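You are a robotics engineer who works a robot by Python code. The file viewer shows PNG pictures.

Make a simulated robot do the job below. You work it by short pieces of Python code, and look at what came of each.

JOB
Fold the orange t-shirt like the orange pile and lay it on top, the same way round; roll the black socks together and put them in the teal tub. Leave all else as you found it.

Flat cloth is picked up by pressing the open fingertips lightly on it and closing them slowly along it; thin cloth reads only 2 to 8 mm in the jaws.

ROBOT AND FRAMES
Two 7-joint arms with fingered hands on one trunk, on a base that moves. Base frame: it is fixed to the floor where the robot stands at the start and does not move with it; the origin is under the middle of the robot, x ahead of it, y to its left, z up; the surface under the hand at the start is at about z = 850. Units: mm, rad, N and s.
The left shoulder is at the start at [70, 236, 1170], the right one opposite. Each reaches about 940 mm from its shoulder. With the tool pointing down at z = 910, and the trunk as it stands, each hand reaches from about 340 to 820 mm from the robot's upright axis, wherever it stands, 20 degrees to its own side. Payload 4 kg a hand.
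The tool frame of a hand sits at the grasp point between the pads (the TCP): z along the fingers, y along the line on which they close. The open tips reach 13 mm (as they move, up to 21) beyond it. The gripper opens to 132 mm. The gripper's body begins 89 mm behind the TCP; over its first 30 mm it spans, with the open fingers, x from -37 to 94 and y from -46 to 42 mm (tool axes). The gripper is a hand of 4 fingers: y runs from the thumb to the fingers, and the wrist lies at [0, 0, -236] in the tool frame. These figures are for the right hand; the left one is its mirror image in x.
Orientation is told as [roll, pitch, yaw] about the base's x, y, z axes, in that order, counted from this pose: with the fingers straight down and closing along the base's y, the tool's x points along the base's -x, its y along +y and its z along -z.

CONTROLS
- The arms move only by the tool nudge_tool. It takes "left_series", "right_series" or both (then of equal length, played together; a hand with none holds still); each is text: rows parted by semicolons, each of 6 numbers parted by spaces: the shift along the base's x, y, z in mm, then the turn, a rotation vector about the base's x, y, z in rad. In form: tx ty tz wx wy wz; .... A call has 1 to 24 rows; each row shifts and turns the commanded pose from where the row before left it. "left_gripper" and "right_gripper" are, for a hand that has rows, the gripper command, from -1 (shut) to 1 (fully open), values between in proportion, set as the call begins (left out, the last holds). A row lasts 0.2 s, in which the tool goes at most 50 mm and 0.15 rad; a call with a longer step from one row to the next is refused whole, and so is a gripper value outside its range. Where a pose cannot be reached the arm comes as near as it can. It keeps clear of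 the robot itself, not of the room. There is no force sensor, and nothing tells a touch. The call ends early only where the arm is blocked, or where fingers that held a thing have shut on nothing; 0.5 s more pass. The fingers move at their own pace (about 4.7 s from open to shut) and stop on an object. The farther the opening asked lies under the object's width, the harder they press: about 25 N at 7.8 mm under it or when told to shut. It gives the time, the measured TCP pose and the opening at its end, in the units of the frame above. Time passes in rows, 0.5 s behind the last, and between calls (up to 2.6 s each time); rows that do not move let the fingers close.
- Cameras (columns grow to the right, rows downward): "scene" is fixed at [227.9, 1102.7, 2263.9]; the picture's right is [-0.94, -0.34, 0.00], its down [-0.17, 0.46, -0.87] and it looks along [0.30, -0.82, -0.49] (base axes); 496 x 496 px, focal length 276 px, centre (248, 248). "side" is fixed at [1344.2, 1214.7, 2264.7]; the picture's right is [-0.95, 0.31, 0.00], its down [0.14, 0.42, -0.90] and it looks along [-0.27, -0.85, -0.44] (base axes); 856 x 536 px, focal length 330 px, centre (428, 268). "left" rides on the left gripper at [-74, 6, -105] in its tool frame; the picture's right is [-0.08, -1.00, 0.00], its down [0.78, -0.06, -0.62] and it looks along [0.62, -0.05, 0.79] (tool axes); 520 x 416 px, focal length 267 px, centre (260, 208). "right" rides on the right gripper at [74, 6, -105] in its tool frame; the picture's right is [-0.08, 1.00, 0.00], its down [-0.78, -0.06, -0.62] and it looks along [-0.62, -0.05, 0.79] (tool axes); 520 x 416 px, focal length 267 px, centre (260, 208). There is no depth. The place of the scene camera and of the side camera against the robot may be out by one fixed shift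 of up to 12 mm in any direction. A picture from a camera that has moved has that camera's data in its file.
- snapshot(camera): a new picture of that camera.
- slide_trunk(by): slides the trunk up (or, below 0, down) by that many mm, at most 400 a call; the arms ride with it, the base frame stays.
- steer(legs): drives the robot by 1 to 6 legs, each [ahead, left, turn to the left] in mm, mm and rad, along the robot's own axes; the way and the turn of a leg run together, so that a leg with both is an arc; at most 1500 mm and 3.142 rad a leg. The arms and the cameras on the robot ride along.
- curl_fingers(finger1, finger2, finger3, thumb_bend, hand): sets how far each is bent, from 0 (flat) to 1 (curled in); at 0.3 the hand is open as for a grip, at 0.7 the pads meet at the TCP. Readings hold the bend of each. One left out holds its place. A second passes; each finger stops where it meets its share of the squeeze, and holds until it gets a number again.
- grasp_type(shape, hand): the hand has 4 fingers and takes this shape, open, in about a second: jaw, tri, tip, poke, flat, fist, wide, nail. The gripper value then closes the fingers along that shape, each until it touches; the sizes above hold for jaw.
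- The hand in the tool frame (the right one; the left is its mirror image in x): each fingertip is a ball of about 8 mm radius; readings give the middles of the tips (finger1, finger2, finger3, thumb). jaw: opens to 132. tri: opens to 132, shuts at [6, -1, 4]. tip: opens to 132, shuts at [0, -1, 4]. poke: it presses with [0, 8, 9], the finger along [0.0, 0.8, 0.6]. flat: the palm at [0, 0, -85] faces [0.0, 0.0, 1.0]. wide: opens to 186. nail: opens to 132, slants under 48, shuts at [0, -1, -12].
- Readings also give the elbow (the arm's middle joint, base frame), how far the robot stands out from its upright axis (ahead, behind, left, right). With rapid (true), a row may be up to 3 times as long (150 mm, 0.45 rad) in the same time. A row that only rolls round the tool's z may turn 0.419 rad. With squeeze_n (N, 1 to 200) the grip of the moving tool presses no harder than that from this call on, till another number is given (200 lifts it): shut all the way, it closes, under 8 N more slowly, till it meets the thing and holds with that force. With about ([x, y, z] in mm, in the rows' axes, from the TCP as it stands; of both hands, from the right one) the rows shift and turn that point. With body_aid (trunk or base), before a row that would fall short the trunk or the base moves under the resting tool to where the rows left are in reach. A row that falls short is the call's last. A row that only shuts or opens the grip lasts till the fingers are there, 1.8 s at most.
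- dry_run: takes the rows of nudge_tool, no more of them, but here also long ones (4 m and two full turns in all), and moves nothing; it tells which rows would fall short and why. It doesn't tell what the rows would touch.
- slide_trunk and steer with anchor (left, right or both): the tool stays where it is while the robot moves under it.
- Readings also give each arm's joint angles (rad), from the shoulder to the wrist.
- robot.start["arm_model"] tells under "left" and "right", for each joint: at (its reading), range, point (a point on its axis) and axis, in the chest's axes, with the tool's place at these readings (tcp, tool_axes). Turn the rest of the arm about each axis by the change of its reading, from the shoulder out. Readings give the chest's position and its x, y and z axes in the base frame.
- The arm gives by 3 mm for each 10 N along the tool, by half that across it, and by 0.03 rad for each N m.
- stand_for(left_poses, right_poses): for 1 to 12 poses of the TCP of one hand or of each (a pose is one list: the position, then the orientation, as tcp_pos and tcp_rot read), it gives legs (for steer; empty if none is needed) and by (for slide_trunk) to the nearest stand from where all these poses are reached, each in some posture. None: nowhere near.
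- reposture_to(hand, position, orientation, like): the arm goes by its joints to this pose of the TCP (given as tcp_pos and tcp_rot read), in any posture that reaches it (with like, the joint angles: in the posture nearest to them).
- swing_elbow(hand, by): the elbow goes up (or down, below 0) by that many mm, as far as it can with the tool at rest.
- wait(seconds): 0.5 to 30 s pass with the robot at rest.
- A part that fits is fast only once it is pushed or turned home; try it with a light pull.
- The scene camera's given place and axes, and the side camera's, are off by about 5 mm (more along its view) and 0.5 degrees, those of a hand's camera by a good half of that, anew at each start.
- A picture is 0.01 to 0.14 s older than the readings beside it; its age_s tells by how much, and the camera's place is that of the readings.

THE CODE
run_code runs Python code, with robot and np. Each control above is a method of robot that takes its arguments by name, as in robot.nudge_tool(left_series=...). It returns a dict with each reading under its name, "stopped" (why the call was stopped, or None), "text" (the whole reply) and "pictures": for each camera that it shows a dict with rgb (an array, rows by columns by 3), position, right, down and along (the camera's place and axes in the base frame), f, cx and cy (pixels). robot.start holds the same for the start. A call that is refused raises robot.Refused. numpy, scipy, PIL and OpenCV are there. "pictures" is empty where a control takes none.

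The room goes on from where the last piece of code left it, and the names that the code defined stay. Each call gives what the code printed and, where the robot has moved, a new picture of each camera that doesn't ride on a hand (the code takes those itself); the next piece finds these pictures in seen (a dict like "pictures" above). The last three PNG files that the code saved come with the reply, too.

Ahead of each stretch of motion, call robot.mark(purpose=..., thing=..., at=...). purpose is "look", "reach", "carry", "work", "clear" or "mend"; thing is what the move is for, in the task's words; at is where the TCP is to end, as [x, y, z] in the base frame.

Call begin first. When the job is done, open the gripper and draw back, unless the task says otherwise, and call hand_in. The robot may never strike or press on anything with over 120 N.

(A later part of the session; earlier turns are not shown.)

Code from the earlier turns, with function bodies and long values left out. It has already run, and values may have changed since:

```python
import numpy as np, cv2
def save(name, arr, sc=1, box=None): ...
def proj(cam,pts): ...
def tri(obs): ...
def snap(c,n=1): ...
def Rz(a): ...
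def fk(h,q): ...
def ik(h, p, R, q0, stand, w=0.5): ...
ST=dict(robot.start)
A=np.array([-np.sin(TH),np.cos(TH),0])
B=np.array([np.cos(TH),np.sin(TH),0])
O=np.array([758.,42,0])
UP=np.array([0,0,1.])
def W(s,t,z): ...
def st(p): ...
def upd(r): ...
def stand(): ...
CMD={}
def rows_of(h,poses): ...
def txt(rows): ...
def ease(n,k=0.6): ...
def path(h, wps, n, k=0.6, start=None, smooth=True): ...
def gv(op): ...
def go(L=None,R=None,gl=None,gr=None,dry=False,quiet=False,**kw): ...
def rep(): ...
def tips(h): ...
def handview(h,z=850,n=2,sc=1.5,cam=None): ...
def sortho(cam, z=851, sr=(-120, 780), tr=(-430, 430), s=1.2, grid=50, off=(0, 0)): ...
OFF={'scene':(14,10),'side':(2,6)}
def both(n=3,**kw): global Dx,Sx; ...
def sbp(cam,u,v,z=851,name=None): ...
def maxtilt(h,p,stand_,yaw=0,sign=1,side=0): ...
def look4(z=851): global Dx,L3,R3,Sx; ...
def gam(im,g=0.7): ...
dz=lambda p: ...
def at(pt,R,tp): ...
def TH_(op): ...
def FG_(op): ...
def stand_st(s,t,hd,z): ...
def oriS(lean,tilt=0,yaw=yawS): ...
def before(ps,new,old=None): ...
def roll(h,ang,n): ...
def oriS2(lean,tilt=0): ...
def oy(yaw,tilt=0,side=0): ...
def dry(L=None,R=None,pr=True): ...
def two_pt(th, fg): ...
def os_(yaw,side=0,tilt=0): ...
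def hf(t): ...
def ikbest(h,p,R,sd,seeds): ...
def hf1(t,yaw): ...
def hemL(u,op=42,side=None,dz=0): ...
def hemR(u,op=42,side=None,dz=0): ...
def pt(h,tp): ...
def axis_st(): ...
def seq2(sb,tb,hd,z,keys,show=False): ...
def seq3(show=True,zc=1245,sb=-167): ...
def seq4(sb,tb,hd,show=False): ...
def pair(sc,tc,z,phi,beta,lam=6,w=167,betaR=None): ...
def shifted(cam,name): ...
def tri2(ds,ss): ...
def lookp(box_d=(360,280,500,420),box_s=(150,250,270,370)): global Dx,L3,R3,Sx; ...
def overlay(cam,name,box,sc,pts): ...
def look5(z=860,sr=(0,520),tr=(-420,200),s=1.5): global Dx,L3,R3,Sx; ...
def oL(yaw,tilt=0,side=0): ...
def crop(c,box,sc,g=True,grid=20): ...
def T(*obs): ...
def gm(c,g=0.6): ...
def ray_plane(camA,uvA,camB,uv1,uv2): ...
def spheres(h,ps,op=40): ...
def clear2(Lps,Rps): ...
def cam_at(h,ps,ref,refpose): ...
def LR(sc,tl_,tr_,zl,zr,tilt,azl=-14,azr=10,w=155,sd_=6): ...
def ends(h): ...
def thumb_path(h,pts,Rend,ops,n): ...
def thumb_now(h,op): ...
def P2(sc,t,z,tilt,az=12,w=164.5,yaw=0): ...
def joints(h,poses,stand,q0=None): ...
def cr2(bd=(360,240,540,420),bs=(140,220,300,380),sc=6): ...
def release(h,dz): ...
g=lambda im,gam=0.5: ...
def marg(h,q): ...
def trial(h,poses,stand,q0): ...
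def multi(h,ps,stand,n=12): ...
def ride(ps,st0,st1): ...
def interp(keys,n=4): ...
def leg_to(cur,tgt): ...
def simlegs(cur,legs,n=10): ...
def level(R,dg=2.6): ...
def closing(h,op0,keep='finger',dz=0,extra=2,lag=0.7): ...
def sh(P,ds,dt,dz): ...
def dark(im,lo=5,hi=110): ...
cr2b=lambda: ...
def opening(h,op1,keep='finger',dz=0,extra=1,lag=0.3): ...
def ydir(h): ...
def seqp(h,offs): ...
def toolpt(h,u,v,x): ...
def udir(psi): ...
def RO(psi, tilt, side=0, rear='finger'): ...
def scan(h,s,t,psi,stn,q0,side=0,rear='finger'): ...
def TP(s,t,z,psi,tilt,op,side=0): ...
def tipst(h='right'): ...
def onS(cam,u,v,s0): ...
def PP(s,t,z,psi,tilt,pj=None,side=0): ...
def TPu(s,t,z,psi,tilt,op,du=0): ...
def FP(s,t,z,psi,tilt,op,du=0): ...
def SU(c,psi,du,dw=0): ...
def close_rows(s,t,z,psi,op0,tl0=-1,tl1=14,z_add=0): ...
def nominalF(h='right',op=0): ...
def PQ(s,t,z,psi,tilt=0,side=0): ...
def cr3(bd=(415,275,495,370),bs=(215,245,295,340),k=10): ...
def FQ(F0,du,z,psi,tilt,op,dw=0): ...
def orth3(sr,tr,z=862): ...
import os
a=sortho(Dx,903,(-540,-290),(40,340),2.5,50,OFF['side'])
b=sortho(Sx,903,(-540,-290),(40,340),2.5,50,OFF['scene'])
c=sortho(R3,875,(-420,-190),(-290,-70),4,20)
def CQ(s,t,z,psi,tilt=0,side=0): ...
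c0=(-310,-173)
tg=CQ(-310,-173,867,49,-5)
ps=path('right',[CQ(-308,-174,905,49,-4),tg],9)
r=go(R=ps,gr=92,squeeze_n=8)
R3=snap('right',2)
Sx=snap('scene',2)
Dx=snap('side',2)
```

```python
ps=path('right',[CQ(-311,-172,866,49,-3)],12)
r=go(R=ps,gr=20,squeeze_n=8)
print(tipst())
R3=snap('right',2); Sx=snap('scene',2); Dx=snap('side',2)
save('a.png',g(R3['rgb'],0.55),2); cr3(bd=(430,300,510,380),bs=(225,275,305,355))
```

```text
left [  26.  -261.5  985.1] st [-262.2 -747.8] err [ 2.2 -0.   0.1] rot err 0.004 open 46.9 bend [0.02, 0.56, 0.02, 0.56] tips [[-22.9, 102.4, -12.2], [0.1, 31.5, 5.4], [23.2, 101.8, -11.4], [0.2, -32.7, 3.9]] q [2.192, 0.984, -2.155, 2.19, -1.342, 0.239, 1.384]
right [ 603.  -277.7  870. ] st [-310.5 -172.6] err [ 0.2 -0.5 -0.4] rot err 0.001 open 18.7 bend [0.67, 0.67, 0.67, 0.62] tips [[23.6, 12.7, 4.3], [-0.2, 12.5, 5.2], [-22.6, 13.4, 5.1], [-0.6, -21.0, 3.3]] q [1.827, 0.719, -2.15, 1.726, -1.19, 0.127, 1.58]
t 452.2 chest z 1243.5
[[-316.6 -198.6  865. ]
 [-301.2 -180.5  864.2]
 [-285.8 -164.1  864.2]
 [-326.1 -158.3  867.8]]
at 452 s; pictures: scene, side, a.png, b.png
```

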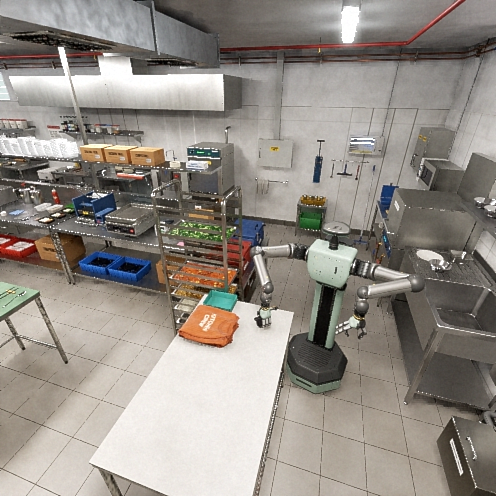

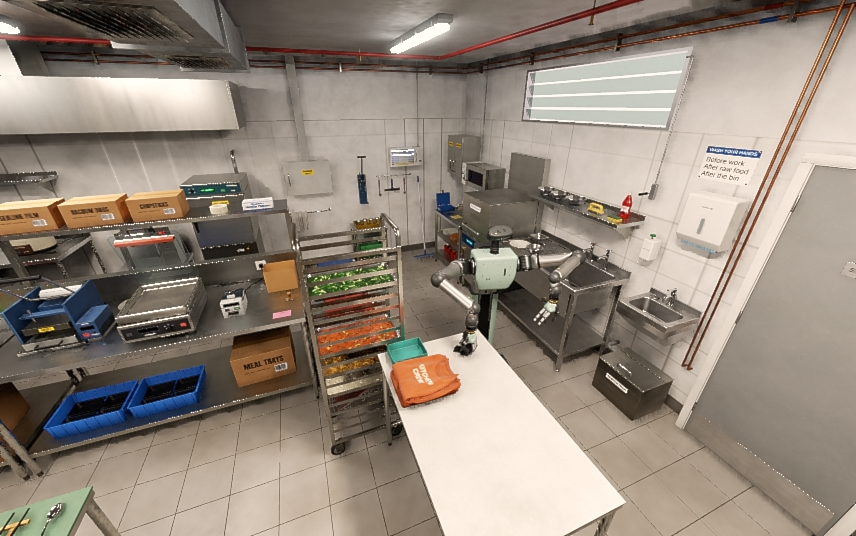

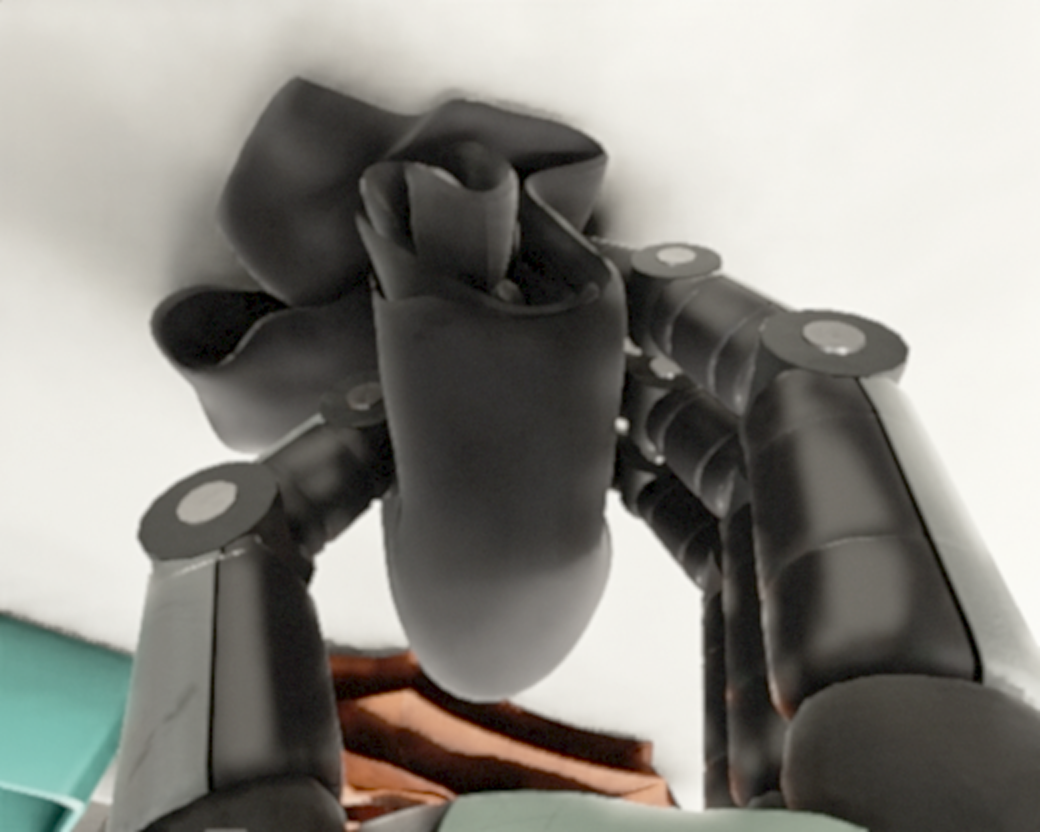

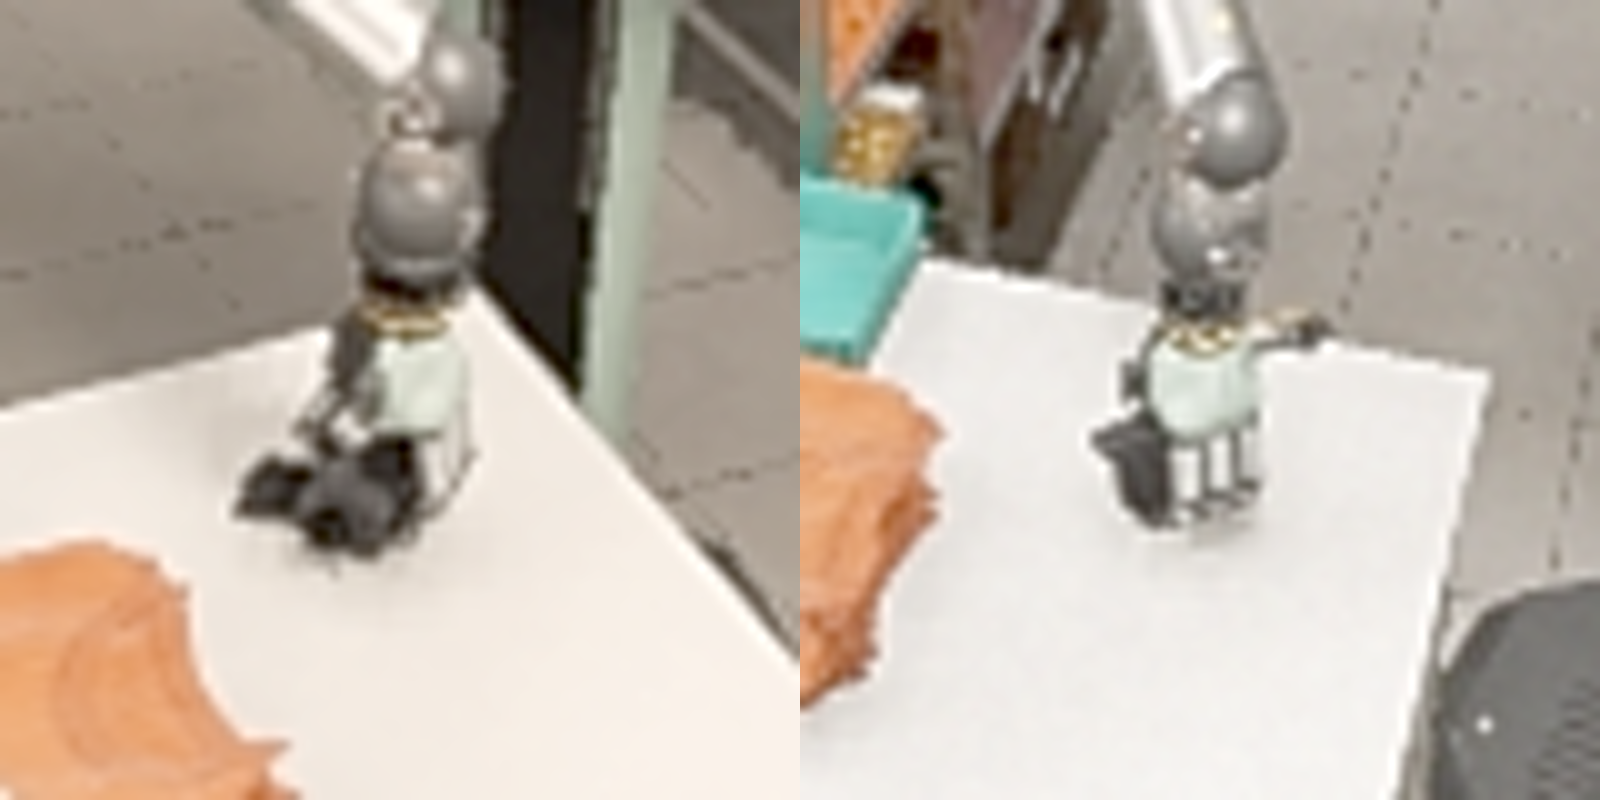

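```python
robot.mark(purpose='carry',thing='rolled black socks into the teal tub',at=[float(v) for v in CQ(-417,185,872,0,3)[0]])
ps=path('right',[CQ(-316,-167,905,49,-3),CQ(-335,-140,965,43,-3),CQ(-385,-30,1005,24,-5)],16)
assert dry(R=ps)
r=go(R=ps)
print(tipst())
R3=snap('right',2); Sx=snap('scene',2); Dx=snap('side',2)
save('a.png',g(R3['rgb'],0.55),2); cr3(bd=(395,285,485,375),bs=(200,250,290,340),k=9)
```

```text
['every row is in reach']
left [  26.7 -261.4  985.3] st [-262.1 -747.1] err [2.9 0.1 0.3] rot err 0.005 open 46.9 bend [0.02, 0.56, 0.02, 0.56] tips [[-22.9, 102.4, -12.2], [0.1, 31.5, 5.4], [23.2, 101.8, -11.4], [0.2, -32.7, 3.9]] q [2.192, 0.983, -2.155, 2.189, -1.34, 0.239, 1.384]
right [ 749.9 -344.4 1008.7] st [-385.3  -29.7] err [ 1.7 -0.8 -0.7] rot err 0.008 open 17.3 bend [0.67, 0.67, 0.67, 0.62] tips [[22.6, 12.9, 5.2], [-0.2, 12.5, 5.2], [-22.6, 13.4, 5.1], [0.0, -23.4, 3.6]] q [2.307, 1.031, -2.344, 1.791, -1.443, 0.262, 0.803]
t 455.9 chest z 1243.6
[[-400.8  -50.3 1002.5]
 [-380.2  -40.5 1002.5]
 [-359.4  -32.1 1002.5]
 [-395.1   -8.1 1007. ]]
at 456 s; pictures: scene, side, a.png, b.png
```

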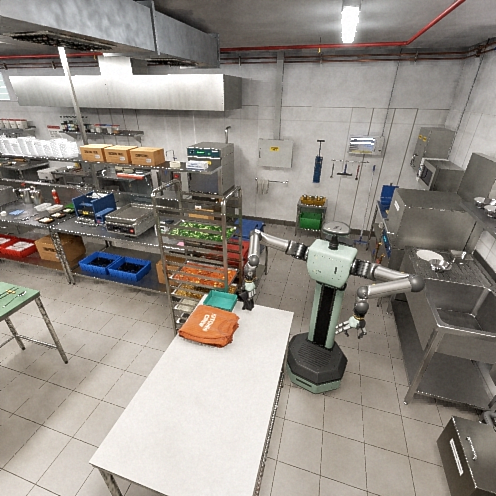

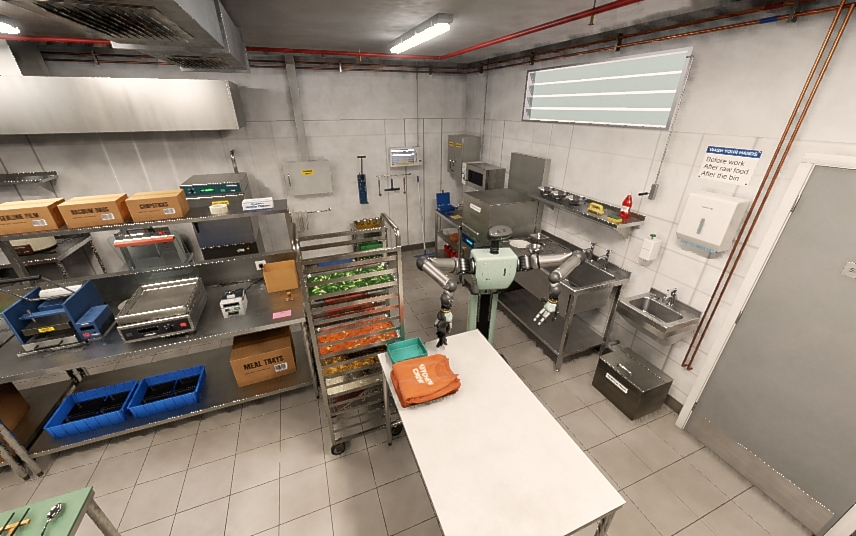

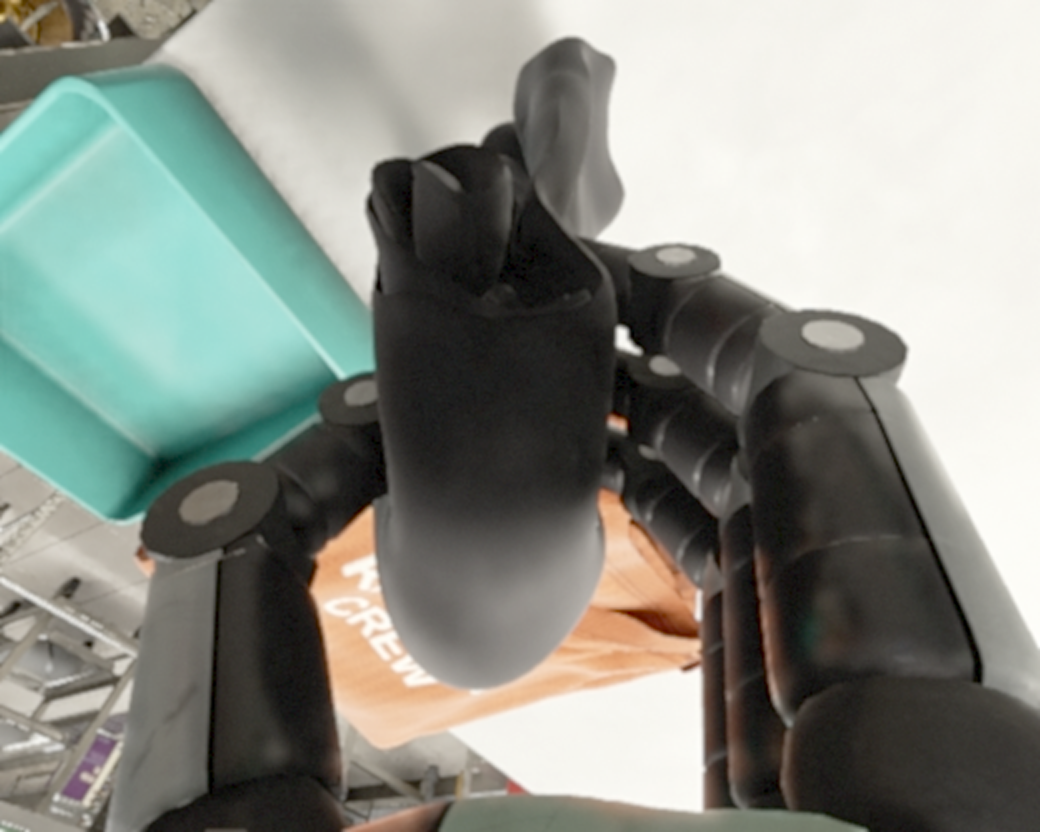

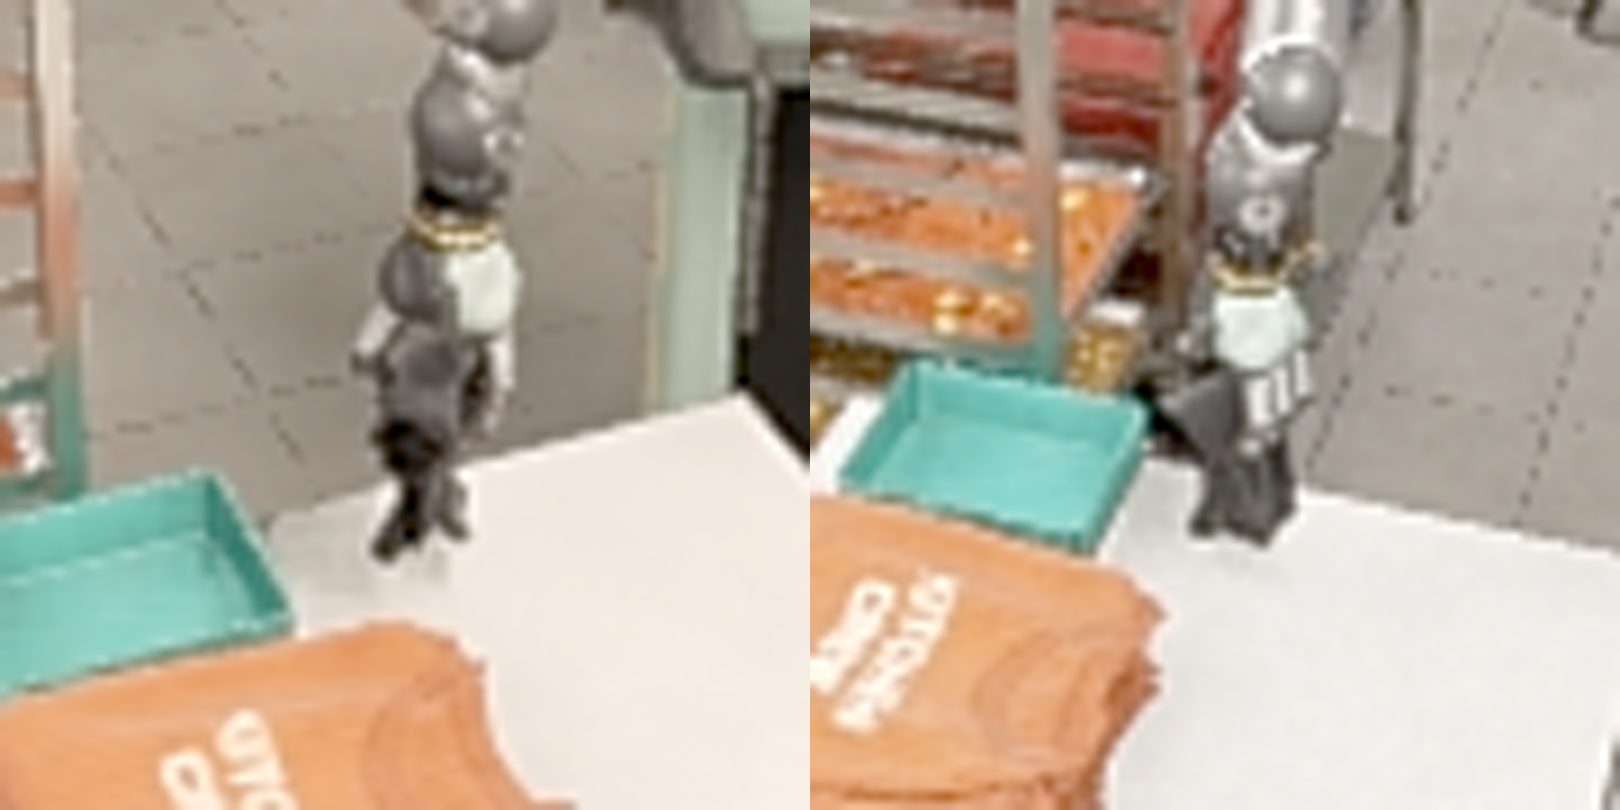

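```python
def D_(x,y): return (395+x/9,285+y/9)
def S_(x,y): return (200+(x-810)/9,250+y/9)
print('far cuff',tri2(D_(385,558),S_(1200,535)))
print('near cuff',tri2(D_(462,538),S_(1285,520)), tri2(D_(462,538),S_(1265,545)))
# tub corners by three cameras
def tri3(d,s,h):
    obs=[]
    if d: obs.append((shifted(Dx,'side'),*D_(*d)))
    if s: obs.append((shifted(Sx,'scene'),*S_(*s)))
    if h: obs.append((R3,h[0]/2,h[1]/2))
    p,e=tri(obs); return np.round(np.r_[st(p),p[2]],1),np.round(e,1)
print('near right rim',tri3((213,472),(1145,405),(68,80)))
print('far left rim',tri3(None,(840,482),(112,520)))
print('near left rim',tri3((293,618),(1095,545),None))
save('a.png',sortho(R3,905,(-540,-290),(40,340),3,20))
save('b.png',sortho(R3,853,(-540,-290),(40,340),3,20))
```

```text
far cuff (array([-396.3,   -4.6,  879.2]), array([1.8, 1.8]))
near cuff (array([-415.4,  -69. ,  879.1]), array([10.7, 10.7])) (array([-390.8,  -61.2,  886.2]), array([0.5, 0.5]))
near right rim (array([-508.7,   85.7,  905.1]), array([4. , 5.1, 6.6]))
far left rim (array([-348.1,  293.6,  905. ]), array([5.4, 5.4]))
near left rim (array([-367.5,   76.1,  872.7]), array([2., 2.]))
at 456 s; pictures: a.png, b.png
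```

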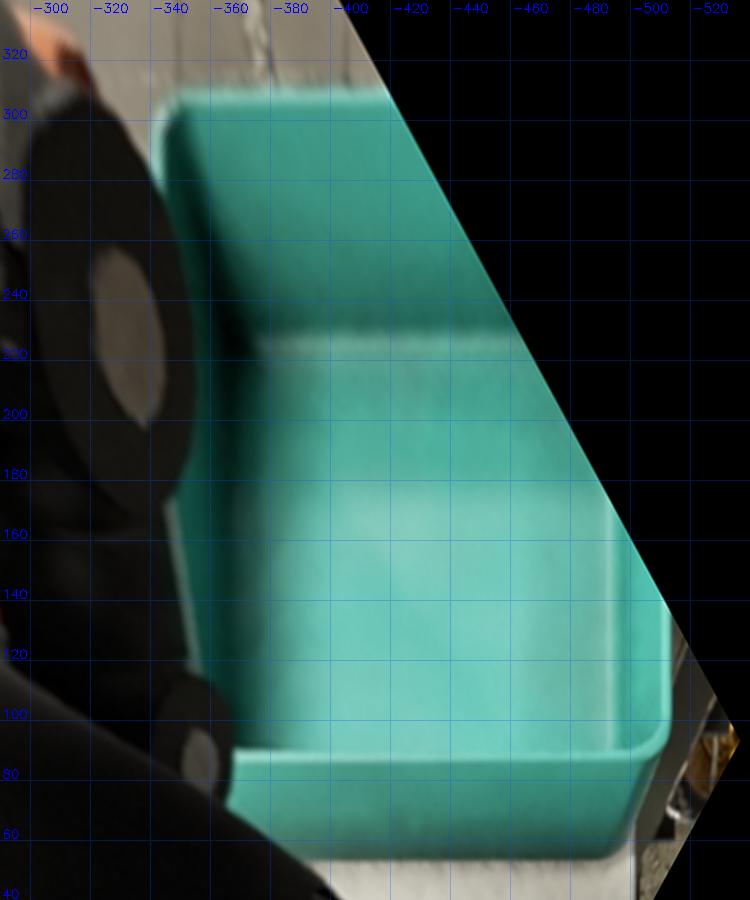

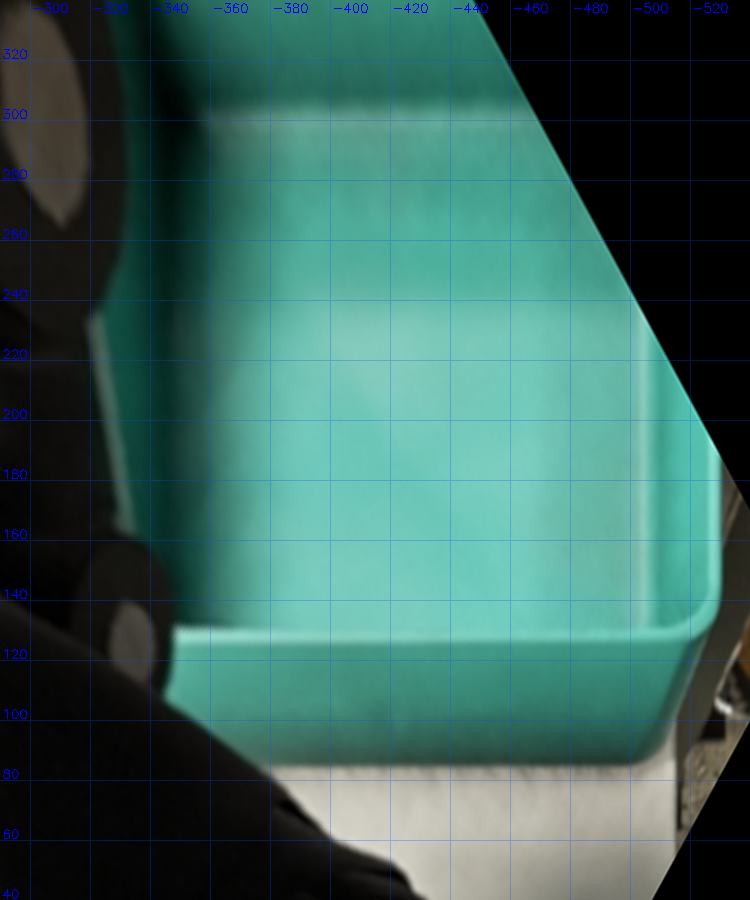

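```python
print('post a',tri2(D_(60,330),S_(1040,240)),' post b',tri2(D_(45,100),S_(1035,50)),' post c',tri2(D_(70,480),S_(1045,370)))
wp=[CQ(-405,25,1040,16,-9,3),CQ(-422,120,1050,6,-12,3),CQ(-425,215,1040,2,-12,2),CQ(-425,255,1003,2,-9,0)]
ps=path('right',wp,14)
q=joints('right',ps[::2]+[ps[-1]],stand())
dry(R=ps)
wp2=[CQ(-425,250,985,2,-7),CQ(-426,218,957,2,-4),CQ(-426,183,917,2,-1),CQ(-426,165,871,2,0)]
ps2=path('right',wp2,14,start=ps[-1])
q=joints('right',ps2[::3]+[ps2[-1]],stand(),q)
dry(R=ps[1::2]+ps2)
```

```text
post a (array([-545.3,  185.6, 1028.6]), array([1.7, 1.7]))  post b (array([-556. ,  186.2, 1212. ]), array([1.5, 1.5]))  post c (array([-539.8,  183.9,  896.6]), array([0.9, 0.9]))
right tcp [-388.  -23.] 1017 e 0.0 elbow [-659.  -12.] 1368 wrist [-381.  -45.] 1252 2.34 1.02 -2.38 1.79 -1.44 0.26 0.76
right tcp [-400.    6.] 1038 e 0.0 elbow [-680.  -13.] 1381 wrist [-398.  -27.] 1272 2.48 1.03 -2.50 1.79 -1.44 0.25 0.63
right tcp [-412.   52.] 1049 e 15.7 elbow [-698.   -6.] 1372 wrist [-411.   10.] 1276 2.51 1.09 -2.54 1.72 -1.44 0.19 0.41
right tcp [-422.  111.] 1054 e 23.1 elbow [-708.    1.] 1357 wrist [-424.   66.] 1276 2.50 1.14 -2.54 1.56 -1.44 0.14 0.12
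right tcp [-424.  171.] 1051 e 5.7 elbow [-697.    1.] 1355 wrist [-431.  123.] 1280 2.44 1.13 -2.54 1.33 -1.44 0.16 -0.13
right tcp [-425.  219.] 1042 e 0.0 elbow [-670.   -3.] 1351 wrist [-431.  171.] 1274 2.32 1.06 -2.54 1.08 -1.39 0.25 -0.33
right tcp [-425.  246.] 1017 e 0.0 elbow [-631.   -9.] 1335 wrist [-426.  206.] 1250 2.14 0.98 -2.54 0.84 -1.34 0.39 -0.44
right tcp [-425.  253.] 1007 e 0.0 elbow [-616.  -12.] 1326 wrist [-424.  216.] 1241 2.07 0.95 -2.54 0.75 -1.33 0.45 -0.47
['right hand would fall short: row 6, 7 (row 6: joint 3, 5 at its end (1 is at the shoulder); short by 30.0 mm and 0.052 rad; another posture of the arm reaches the last pose; with body_aid the robot looks for a place from which the rows are in reach)']
right tcp [-425.  252.] 1001 e 0.0 elbow [-614.  -12.] 1322 wrist [-424.  218.] 1235 2.05 0.95 -2.53 0.74 -1.32 0.46 -0.48
right tcp [-425.  237.] 976 e 0.0 elbow [-620.   -8.] 1314 wrist [-425.  213.] 1212 2.03 0.98 -2.50 0.79 -1.30 0.47 -0.44
right tcp [-426.  202.] 947 e 0.0 elbow [-642.    1.] 1307 wrist [-426.  190.] 1183 2.03 1.06 -2.45 0.97 -1.28 0.40 -0.34
right tcp [-426.  176.] 911 e 0.0 elbow [-652.    6.] 1294 wrist [-426.  173.] 1147 1.98 1.10 -2.42 1.07 -1.23 0.38 -0.26
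right tcp [-426.  165.] 881 e 0.0 elbow [-652.    8.] 1283 wrist [-426.  165.] 1118 1.92 1.11 -2.41 1.11 -1.17 0.36 -0.21
right tcp [-426.  164.] 876 e 0.0 elbow [-651.    8.] 1280 wrist [-426.  164.] 1112 1.91 1.11 -2.41 1.11 -1.15 0.36 -0.21
['right hand would fall short: row 3, 4 (row 3: joint 3, 5 at its end (1 is at the shoulder); short by 29.0 mm and 0.052 rad; another posture of the arm reaches the last pose; with body_aid the robot looks for a place from which the rows are in reach)']
at 459 s; pictures: scene, side
```

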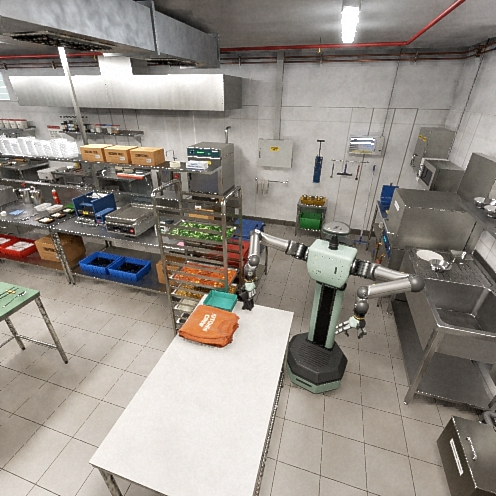

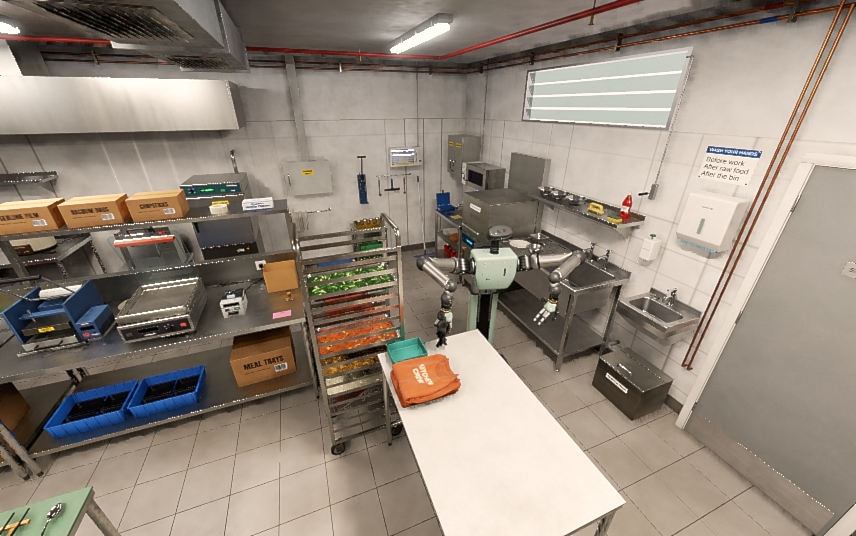

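```python
Sx=snap('scene',5); Dx=snap('side',5)
# vertical plane views of the post: for each camera, unwrap onto the plane s=-545
def vplane(cam,name,s0=-545,tr=(100,280),zr=(880,1500),k=3):
    T_=tr[1]-(np.arange(int((tr[1]-tr[0])*k))+.5)/k; Z_=zr[1]-(np.arange(int((zr[1]-zr[0])*1.4))+.5)/1.4
    ZZ,TT=np.meshgrid(Z_,T_,indexing='ij')
    pts=O+s0*A+TT[...,None]*B+ZZ[...,None]*UP+np.array([*OFF[name],0])
    uv,d=proj(cam,pts)
    im=np.ascontiguousarray(cv2.remap(cam['rgb'],(uv[...,0]-.5).astype('f4'),(uv[...,1]-.5).astype('f4'),cv2.INTER_CUBIC))
    for t in range(tr[0],tr[1],20):
        c=int((tr[1]-t)*k); cv2.line(im,(c,0),(c,im.shape[0]),(0,80,255),1); cv2.putText(im,str(t),(c+2,12),0,0.42,(0,0,255),1)
    for z in range(900,zr[1],100): cv2.putText(im,str(z),(2,int((zr[1]-z)*1.4)),0,0.42,(0,0,255),1)
    return im
save('a.png',np.hstack([vplane(Dx,'side'),vplane(Sx,'scene')]))
print(st(np.array(Dx['position'])),st(np.array(Sx['position'])),OFF)
q0=np.array(ST['right_joint angles']); sd=stand()
for (s,t,z) in[(-405,60,1035),(-412,120,1038)]:
    for psi in(10,20):
        for side in(-8,0):
            out=[]
            for tl in(-30,-20,-10,0,10):
                p,R=CQ(s,t,z,psi,tl,side); q,e,er=ik('right',p,R,q0,sd); out.append('%d:%.0f'%(tl,e+200*er))
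            print(s,t,z,'psi',psi,'side',side,out)
```

```text
[1138.1  650.7] [1088.6 -470.1] {'scene': (14, 10), 'side': (2, 6)}
-405 60 1035 psi 10 side -8 ['-30:57', '-20:40', '-10:31', '0:28', '10:32']
-405 60 1035 psi 10 side 0 ['-30:36', '-20:18', '-10:8', '0:3', '10:4']
-405 60 1035 psi 20 side -8 ['-30:68', '-20:49', '-10:36', '0:28', '10:26']
-405 60 1035 psi 20 side 0 ['-30:48', '-20:26', '-10:12', '0:3', '10:0']
-412 120 1038 psi 10 side -8 ['-30:54', '-20:43', '-10:38', '0:40', '10:49']
-412 120 1038 psi 10 side 0 ['-30:32', '-20:19', '-10:13', '0:13', '10:20']
-412 120 1038 psi 20 side -8 ['-30:67', '-20:52', '-10:43', '0:41', '10:44']
-412 120 1038 psi 20 side 0 ['-30:45', '-20:28', '-10:17', '0:12', '10:14']
at 462 s; pictures: a.png
```

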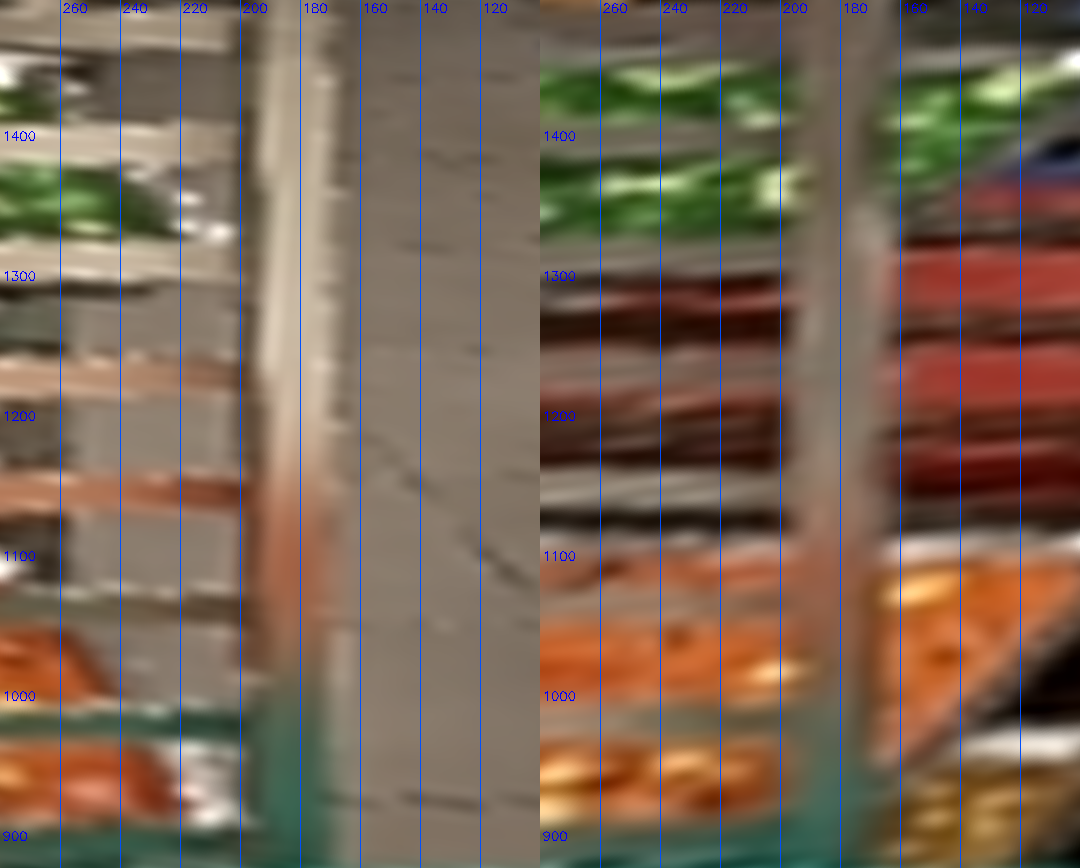

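```python
post=W(-545,170,0)[:2]
def evalp(poses,sd,q0,pr=True):
    q=np.array(q0); Rb=Rz(sd[2]); o=np.array([sd[0],sd[1],sd[3]])+Rb@np.array([6,1.5,0]); worst=0; mc=1e9
    for p,R in poses:
        q,e,er=ik('right',p,R,q,sd); _,_,pts=fk('right',q)
        el=o+Rb@pts[3]; wr=o+Rb@pts[5]
        a=el[:2]; b=wr[:2]; u=np.clip((post-a)@(b-a)/((b-a)@(b-a)),0,1); d=np.linalg.norm(a+u*(b-a)-post)
        cam=p+R@np.array([94,6,-105]); cs=st(cam)
        worst=max(worst,e+200*er); mc=min(mc,d)
        if pr: print(np.round(st(p)),round(p[2]),'e %.1f'%(e+200*er),'el',np.round(st(el)),round(el[2]),'wr',np.round(st(wr)),'clear %.0f'%d,'cam',np.round(cs),' '.join('%.2f'%v for v in q))
    return worst,mc,q
for dz in(0,60,100):
    sd=list(stand()); sd[3]+=dz
    p0=(CMD['right'][0]+dz*UP,CMD['right'][1])
    wp=[CQ(-405,60,max(1040,1005+dz*0.6),16,-8,0),CQ(-414,130,1040,10,-12,0),CQ(-417,205,1030,6,-15,-2),CQ(-418,243,1000,4,-16,-3)]
    ps=path('right',wp,10,start=p0)
    wp2=[CQ(-418,238,984,4,-14,-3),CQ(-419,212,957,4,-10,-3),CQ(-420,181,917,3,-4,-2),CQ(-420,165,871,3,0,-1)]
    ps2=path('right',wp2,6,start=ps[-1])
    print('dz',dz); print(evalp(ps+ps2,sd,q0)[:2])
```

```text
dz 0
[-388.  -17.] 1018 e 0.0 el [-658.  -13.] 1369 wr [-380.  -38.] clear 192 cam [-469.  -68.] 2.34 1.01 -2.40 1.76 -1.44 0.28 0.74
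[-394.    4.] 1030 e 0.0 el [-665.  -15.] 1379 wr [-385.  -20.] clear 187 cam [-476.  -45.] 2.41 1.01 -2.47 1.73 -1.44 0.30 0.65
[-400.   33.] 1041 e 2.3 el [-672.  -15.] 1384 wr [-391.    5.] clear 176 cam [-483.  -15.] 2.46 1.01 -2.54 1.67 -1.44 0.30 0.52
[-406.   67.] 1044 e 14.0 el [-678.  -10.] 1375 wr [-397.   34.] clear 158 cam [-491.   22.] 2.45 1.04 -2.54 1.59 -1.44 0.26 0.37
[-412.  106.] 1044 e 17.0 el [-681.   -7.] 1367 wr [-403.   64.] clear 138 cam [-498.   61.] 2.43 1.06 -2.54 1.50 -1.44 0.21 0.21
[-415.  145.] 1044 e 11.6 el [-675.   -6.] 1363 wr [-406.   95.] clear 119 cam [-502.  101.] 2.39 1.06 -2.54 1.37 -1.44 0.18 0.06
[-416.  182.] 1039 e 0.0 el [-658.   -9.] 1361 wr [-403.  125.] clear 106 cam [-503.  138.] 2.32 1.02 -2.54 1.22 -1.44 0.20 -0.08
[-417.  210.] 1031 e 0.0 el [-644.  -11.] 1354 wr [-402.  149.] clear 96 cam [-503.  167.] 2.25 0.99 -2.54 1.10 -1.40 0.21 -0.18
[-417.  229.] 1017 e 0.0 el [-633.  -11.] 1344 wr [-401.  166.] clear 90 cam [-503.  187.] 2.18 0.98 -2.54 1.01 -1.36 0.23 -0.24
[-418.  241.] 1004 e 0.0 el [-625.  -11.] 1335 wr [-401.  177.] clear 88 cam [-503.  199.] 2.13 0.97 -2.54 0.96 -1.32 0.25 -0.27
[-418.  236.] 988 e 0.0 el [-622.  -10.] 1328 wr [-401.  180.] clear 86 cam [-504.  198.] 2.09 0.97 -2.53 0.94 -1.31 0.28 -0.27
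[-418.  218.] 969 e 0.0 el [-627.   -7.] 1322 wr [-403.  173.] clear 86 cam [-505.  185.] 2.07 0.99 -2.51 0.99 -1.30 0.29 -0.24
[-419.  195.] 944 e 0.0 el [-635.   -2.] 1313 wr [-407.  166.] clear 85 cam [-507.  170.] 2.05 1.03 -2.48 1.05 -1.28 0.32 -0.22
[-420.  178.] 917 e 0.0 el [-639.    1.] 1301 wr [-411.  163.] clear 83 cam [-510.  160.] 2.00 1.05 -2.46 1.08 -1.23 0.35 -0.20
[-420.  168.] 892 e 0.0 el [-639.    3.] 1290 wr [-414.  163.] clear 82 cam [-511.  155.] 1.94 1.06 -2.44 1.08 -1.18 0.38 -0.19
[-420.  164.] 875 e 0.0 el [-637.    4.] 1282 wr [-416.  164.] clear 81 cam [-512.  153.] 1.90 1.06 -2.43 1.07 -1.15 0.40 -0.18
(np.float64(16.984616505850035), np.float64(80.5812778966963))
dz 60
[-388.  -17.] 1063 e 0.0 el [-657.   -9.] 1419 wr [-380.  -38.] clear 189 cam [-469.  -68.] 2.29 1.03 -2.37 1.76 -1.43 0.25 0.74
[-394.    6.] 1055 e 0.0 el [-662.   -6.] 1413 wr [-385.  -19.] clear 181 cam [-476.  -44.] 2.29 1.05 -2.39 1.73 -1.42 0.22 0.65
[-400.   35.] 1048 e 0.0 el [-668.   -2.] 1408 wr [-391.    6.] clear 168 cam [-484.  -13.] 2.29 1.07 -2.43 1.67 -1.41 0.19 0.53
[-406.   69.] 1045 e 0.0 el [-673.   -0.] 1405 wr [-397.   35.] clear 153 cam [-491.   24.] 2.30 1.09 -2.47 1.59 -1.40 0.17 0.39
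[-412.  107.] 1045 e 0.0 el [-675.    0.] 1403 wr [-403.   64.] clear 136 cam [-499.   63.] 2.30 1.09 -2.51 1.51 -1.38 0.15 0.24
[-415.  146.] 1043 e 0.0 el [-669.   -0.] 1402 wr [-405.   95.] clear 118 cam [-502.  103.] 2.28 1.08 -2.54 1.40 -1.35 0.14 0.10
[-416.  182.] 1039 e 0.0 el [-655.   -2.] 1397 wr [-403.  126.] clear 104 cam [-503.  139.] 2.21 1.05 -2.54 1.26 -1.32 0.16 -0.02
[-417.  210.] 1031 e 0.0 el [-642.   -4.] 1390 wr [-402.  150.] clear 94 cam [-503.  167.] 2.15 1.02 -2.54 1.14 -1.28 0.18 -0.12
[-417.  229.] 1017 e 0.0 el [-630.   -6.] 1379 wr [-401.  167.] clear 89 cam [-503.  187.] 2.07 1.00 -2.54 1.04 -1.23 0.21 -0.17
[-418.  241.] 1004 e 0.0 el [-621.   -7.] 1371 wr [-401.  177.] clear 87 cam [-503.  199.] 2.02 0.98 -2.54 0.98 -1.20 0.23 -0.20
[-418.  236.] 988 e 0.0 el [-617.   -7.] 1363 wr [-401.  180.] clear 86 cam [-504.  198.] 1.97 0.98 -2.53 0.96 -1.18 0.27 -0.20
[-418.  218.] 969 e 0.0 el [-620.   -4.] 1356 wr [-403.  173.] clear 87 cam [-505.  185.] 1.95 1.00 -2.51 1.00 -1.16 0.29 -0.18
[-419.  195.] 944 e 0.0 el [-625.   -1.] 1347 wr [-407.  166.] clear 87 cam [-507.  170.] 1.91 1.02 -2.48 1.04 -1.14 0.32 -0.16
[-420.  178.] 917 e 0.0 el [-627.    1.] 1335 wr [-411.  163.] clear 86 cam [-510.  160.] 1.85 1.03 -2.46 1.05 -1.09 0.37 -0.15
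[-420.  168.] 892 e 0.0 el [-625.    1.] 1322 wr [-414.  163.] clear 86 cam [-511.  155.] 1.78 1.03 -2.44 1.04 -1.03 0.40 -0.13
[-420.  164.] 875 e 0.0 el [-621.    0.] 1313 wr [-416.  164.] clear 85 cam [-512.  153.] 1.73 1.02 -2.43 1.02 -0.99 0.43 -0.12
(np.float64(0.0008706244094952646), np.float64(85.13403509306619))
dz 100
[-388.  -17.] 1102 e 0.0 el [-656.   -9.] 1458 wr [-380.  -38.] clear 189 cam [-469.  -68.] 2.29 1.03 -2.37 1.76 -1.43 0.24 0.74
[-394.    5.] 1092 e 0.0 el [-662.   -5.] 1452 wr [-385.  -19.] clear 181 cam [-476.  -45.] 2.29 1.05 -2.40 1.73 -1.41 0.22 0.66
[-400.   33.] 1080 e 0.0 el [-667.   -2.] 1445 wr [-391.    5.] clear 169 cam [-484.  -14.] 2.28 1.08 -2.43 1.67 -1.39 0.18 0.54
[-406.   67.] 1066 e 0.0 el [-670.    1.] 1438 wr [-397.   33.] clear 153 cam [-491.   22.] 2.26 1.09 -2.47 1.60 -1.36 0.15 0.41
[-411.  104.] 1051 e 0.0 el [-670.    3.] 1432 wr [-403.   61.] clear 137 cam [-498.   60.] 2.24 1.10 -2.51 1.52 -1.31 0.12 0.28
[-414.  142.] 1042 e 0.0 el [-664.    3.] 1427 wr [-405.   92.] clear 120 cam [-502.   99.] 2.19 1.09 -2.54 1.41 -1.26 0.12 0.14
[-416.  180.] 1038 e 0.0 el [-651.    1.] 1421 wr [-403.  124.] clear 105 cam [-503.  137.] 2.13 1.06 -2.54 1.27 -1.23 0.14 0.02
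[-417.  209.] 1032 e 0.0 el [-637.   -2.] 1414 wr [-402.  149.] clear 95 cam [-503.  166.] 2.06 1.03 -2.54 1.14 -1.20 0.17 -0.08
[-417.  229.] 1017 e 0.0 el [-624.   -4.] 1403 wr [-401.  166.] clear 90 cam [-503.  186.] 1.99 1.00 -2.54 1.04 -1.15 0.21 -0.13
[-418.  241.] 1004 e 0.0 el [-614.   -6.] 1393 wr [-401.  177.] clear 89 cam [-503.  199.] 1.93 0.98 -2.54 0.98 -1.11 0.24 -0.15
[-418.  236.] 988 e 0.0 el [-610.   -7.] 1384 wr [-401.  180.] clear 88 cam [-504.  198.] 1.88 0.97 -2.53 0.95 -1.09 0.28 -0.16
[-418.  218.] 969 e 0.0 el [-612.   -5.] 1377 wr [-403.  173.] clear 90 cam [-505.  185.] 1.85 0.98 -2.51 0.97 -1.07 0.31 -0.14
[-419.  195.] 944 e 0.0 el [-616.   -3.] 1368 wr [-407.  166.] clear 90 cam [-507.  170.] 1.81 1.00 -2.48 1.01 -1.04 0.34 -0.12
[-420.  178.] 917 e 0.0 el [-616.   -2.] 1355 wr [-411.  163.] clear 89 cam [-510.  160.] 1.74 1.00 -2.46 1.01 -0.99 0.39 -0.11
[-420.  168.] 892 e 0.0 el [-612.   -3.] 1341 wr [-414.  163.] clear 90 cam [-511.  155.] 1.67 1.00 -2.44 0.98 -0.93 0.42 -0.09
[-420.  164.] 875 e 0.0 el [-608.   -5.] 1330 wr [-416.  164.] clear 90 cam [-512.  153.] 1.61 0.98 -2.42 0.95 -0.89 0.46 -0.09
(np.float64(0.0008571983607844483), np.float64(88.46341939574344))
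at 462 s; pictures: none, as the robot has not moved
```

```python
r=upd(robot.slide_trunk(by=60)); print(r['stopped'])
for h in('left','right'): CMD[h]=(CMD[h][0]+60*UP,CMD[h][1])
rep()
wp=[CQ(-405,60,1045,16,-8,0),CQ(-414,130,1040,10,-12,0),CQ(-417,205,1030,6,-15,-2),CQ(-418,243,1000,4,-16,-3)]
ps=path('right',wp,14)
if dry(R=ps):
    r=go(R=ps)
    print(tipst(), 'elbow',st(np.array(ST['right_elbow'])) if 'right_elbow' in ST else [k for k in ST if 'elbow' in k])
    R3=snap('right',2); Sx=snap('scene',2); Dx=snap('side',2)
    save('a.png',g(R3['rgb'],0.55),2); cr3(bd=(370,285,460,375),bs=(180,240,270,330),k=9)
```

```text
None
left [  26.4 -261.6 1044.5] st [-262.3 -747.4] err [ 2.6 -0.1 -0.5] rot err 0.005 open 46.9 bend [0.02, 0.56, 0.02, 0.56] tips [[-22.9, 102.4, -12.2], [0.1, 31.5, 5.4], [23.2, 101.8, -11.4], [0.2, -32.7, 3.9]] q [2.201, 0.981, -2.169, 2.19, -1.332, 0.239, 1.386]
right [ 749.  -344.  1067.9] st [-384.9  -30.5] err [ 0.8 -0.4 -1.5] rot err 0.008 open 17.3 bend [0.67, 0.67, 0.67, 0.62] tips [[22.6, 12.9, 5.2], [-0.2, 12.5, 5.2], [-22.6, 13.4, 5.1], [0.0, -23.4, 3.6]] q [2.306, 1.031, -2.34, 1.792, -1.445, 0.26, 0.806]
t 465.4 chest z 1303.6
['every row is in reach']
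left [  27.  -261.8 1045.2] st [-262.5 -746.8] err [ 3.2 -0.3  0.2] rot err 0.005 open 46.9 bend [0.02, 0.56, 0.02, 0.56] tips [[-22.9, 102.4, -12.2], [0.1, 31.5, 5.4], [23.2, 101.8, -11.4], [0.2, -32.7, 3.9]] q [2.203, 0.981, -2.169, 2.19, -1.333, 0.241, 1.386]
right [1022.9 -362.5 1003.2] st [-418.7  241.9] err [ 1.1 -1.  -0.8] rot err 0.005 open 17.3 bend [0.67, 0.67, 0.67, 0.62] tips [[23.2, 12.7, 5.0], [-0.2, 12.5, 5.2], [-22.6, 13.4, 5.1], [0.0, -23.4, 3.6]] q [1.979, 1.035, -2.388, 0.969, -1.271, 0.147, -0.258]
t 469.3 chest z 1303.3
[[-441.3  229.2  996.1]
 [-418.   231.3  994.8]
 [-395.6  232.2  993.5]
 [-420.4  265.3 1006.1]] elbow [-631.    -1.2]
at 469 s; pictures: scene, side, a.png, b.png
```

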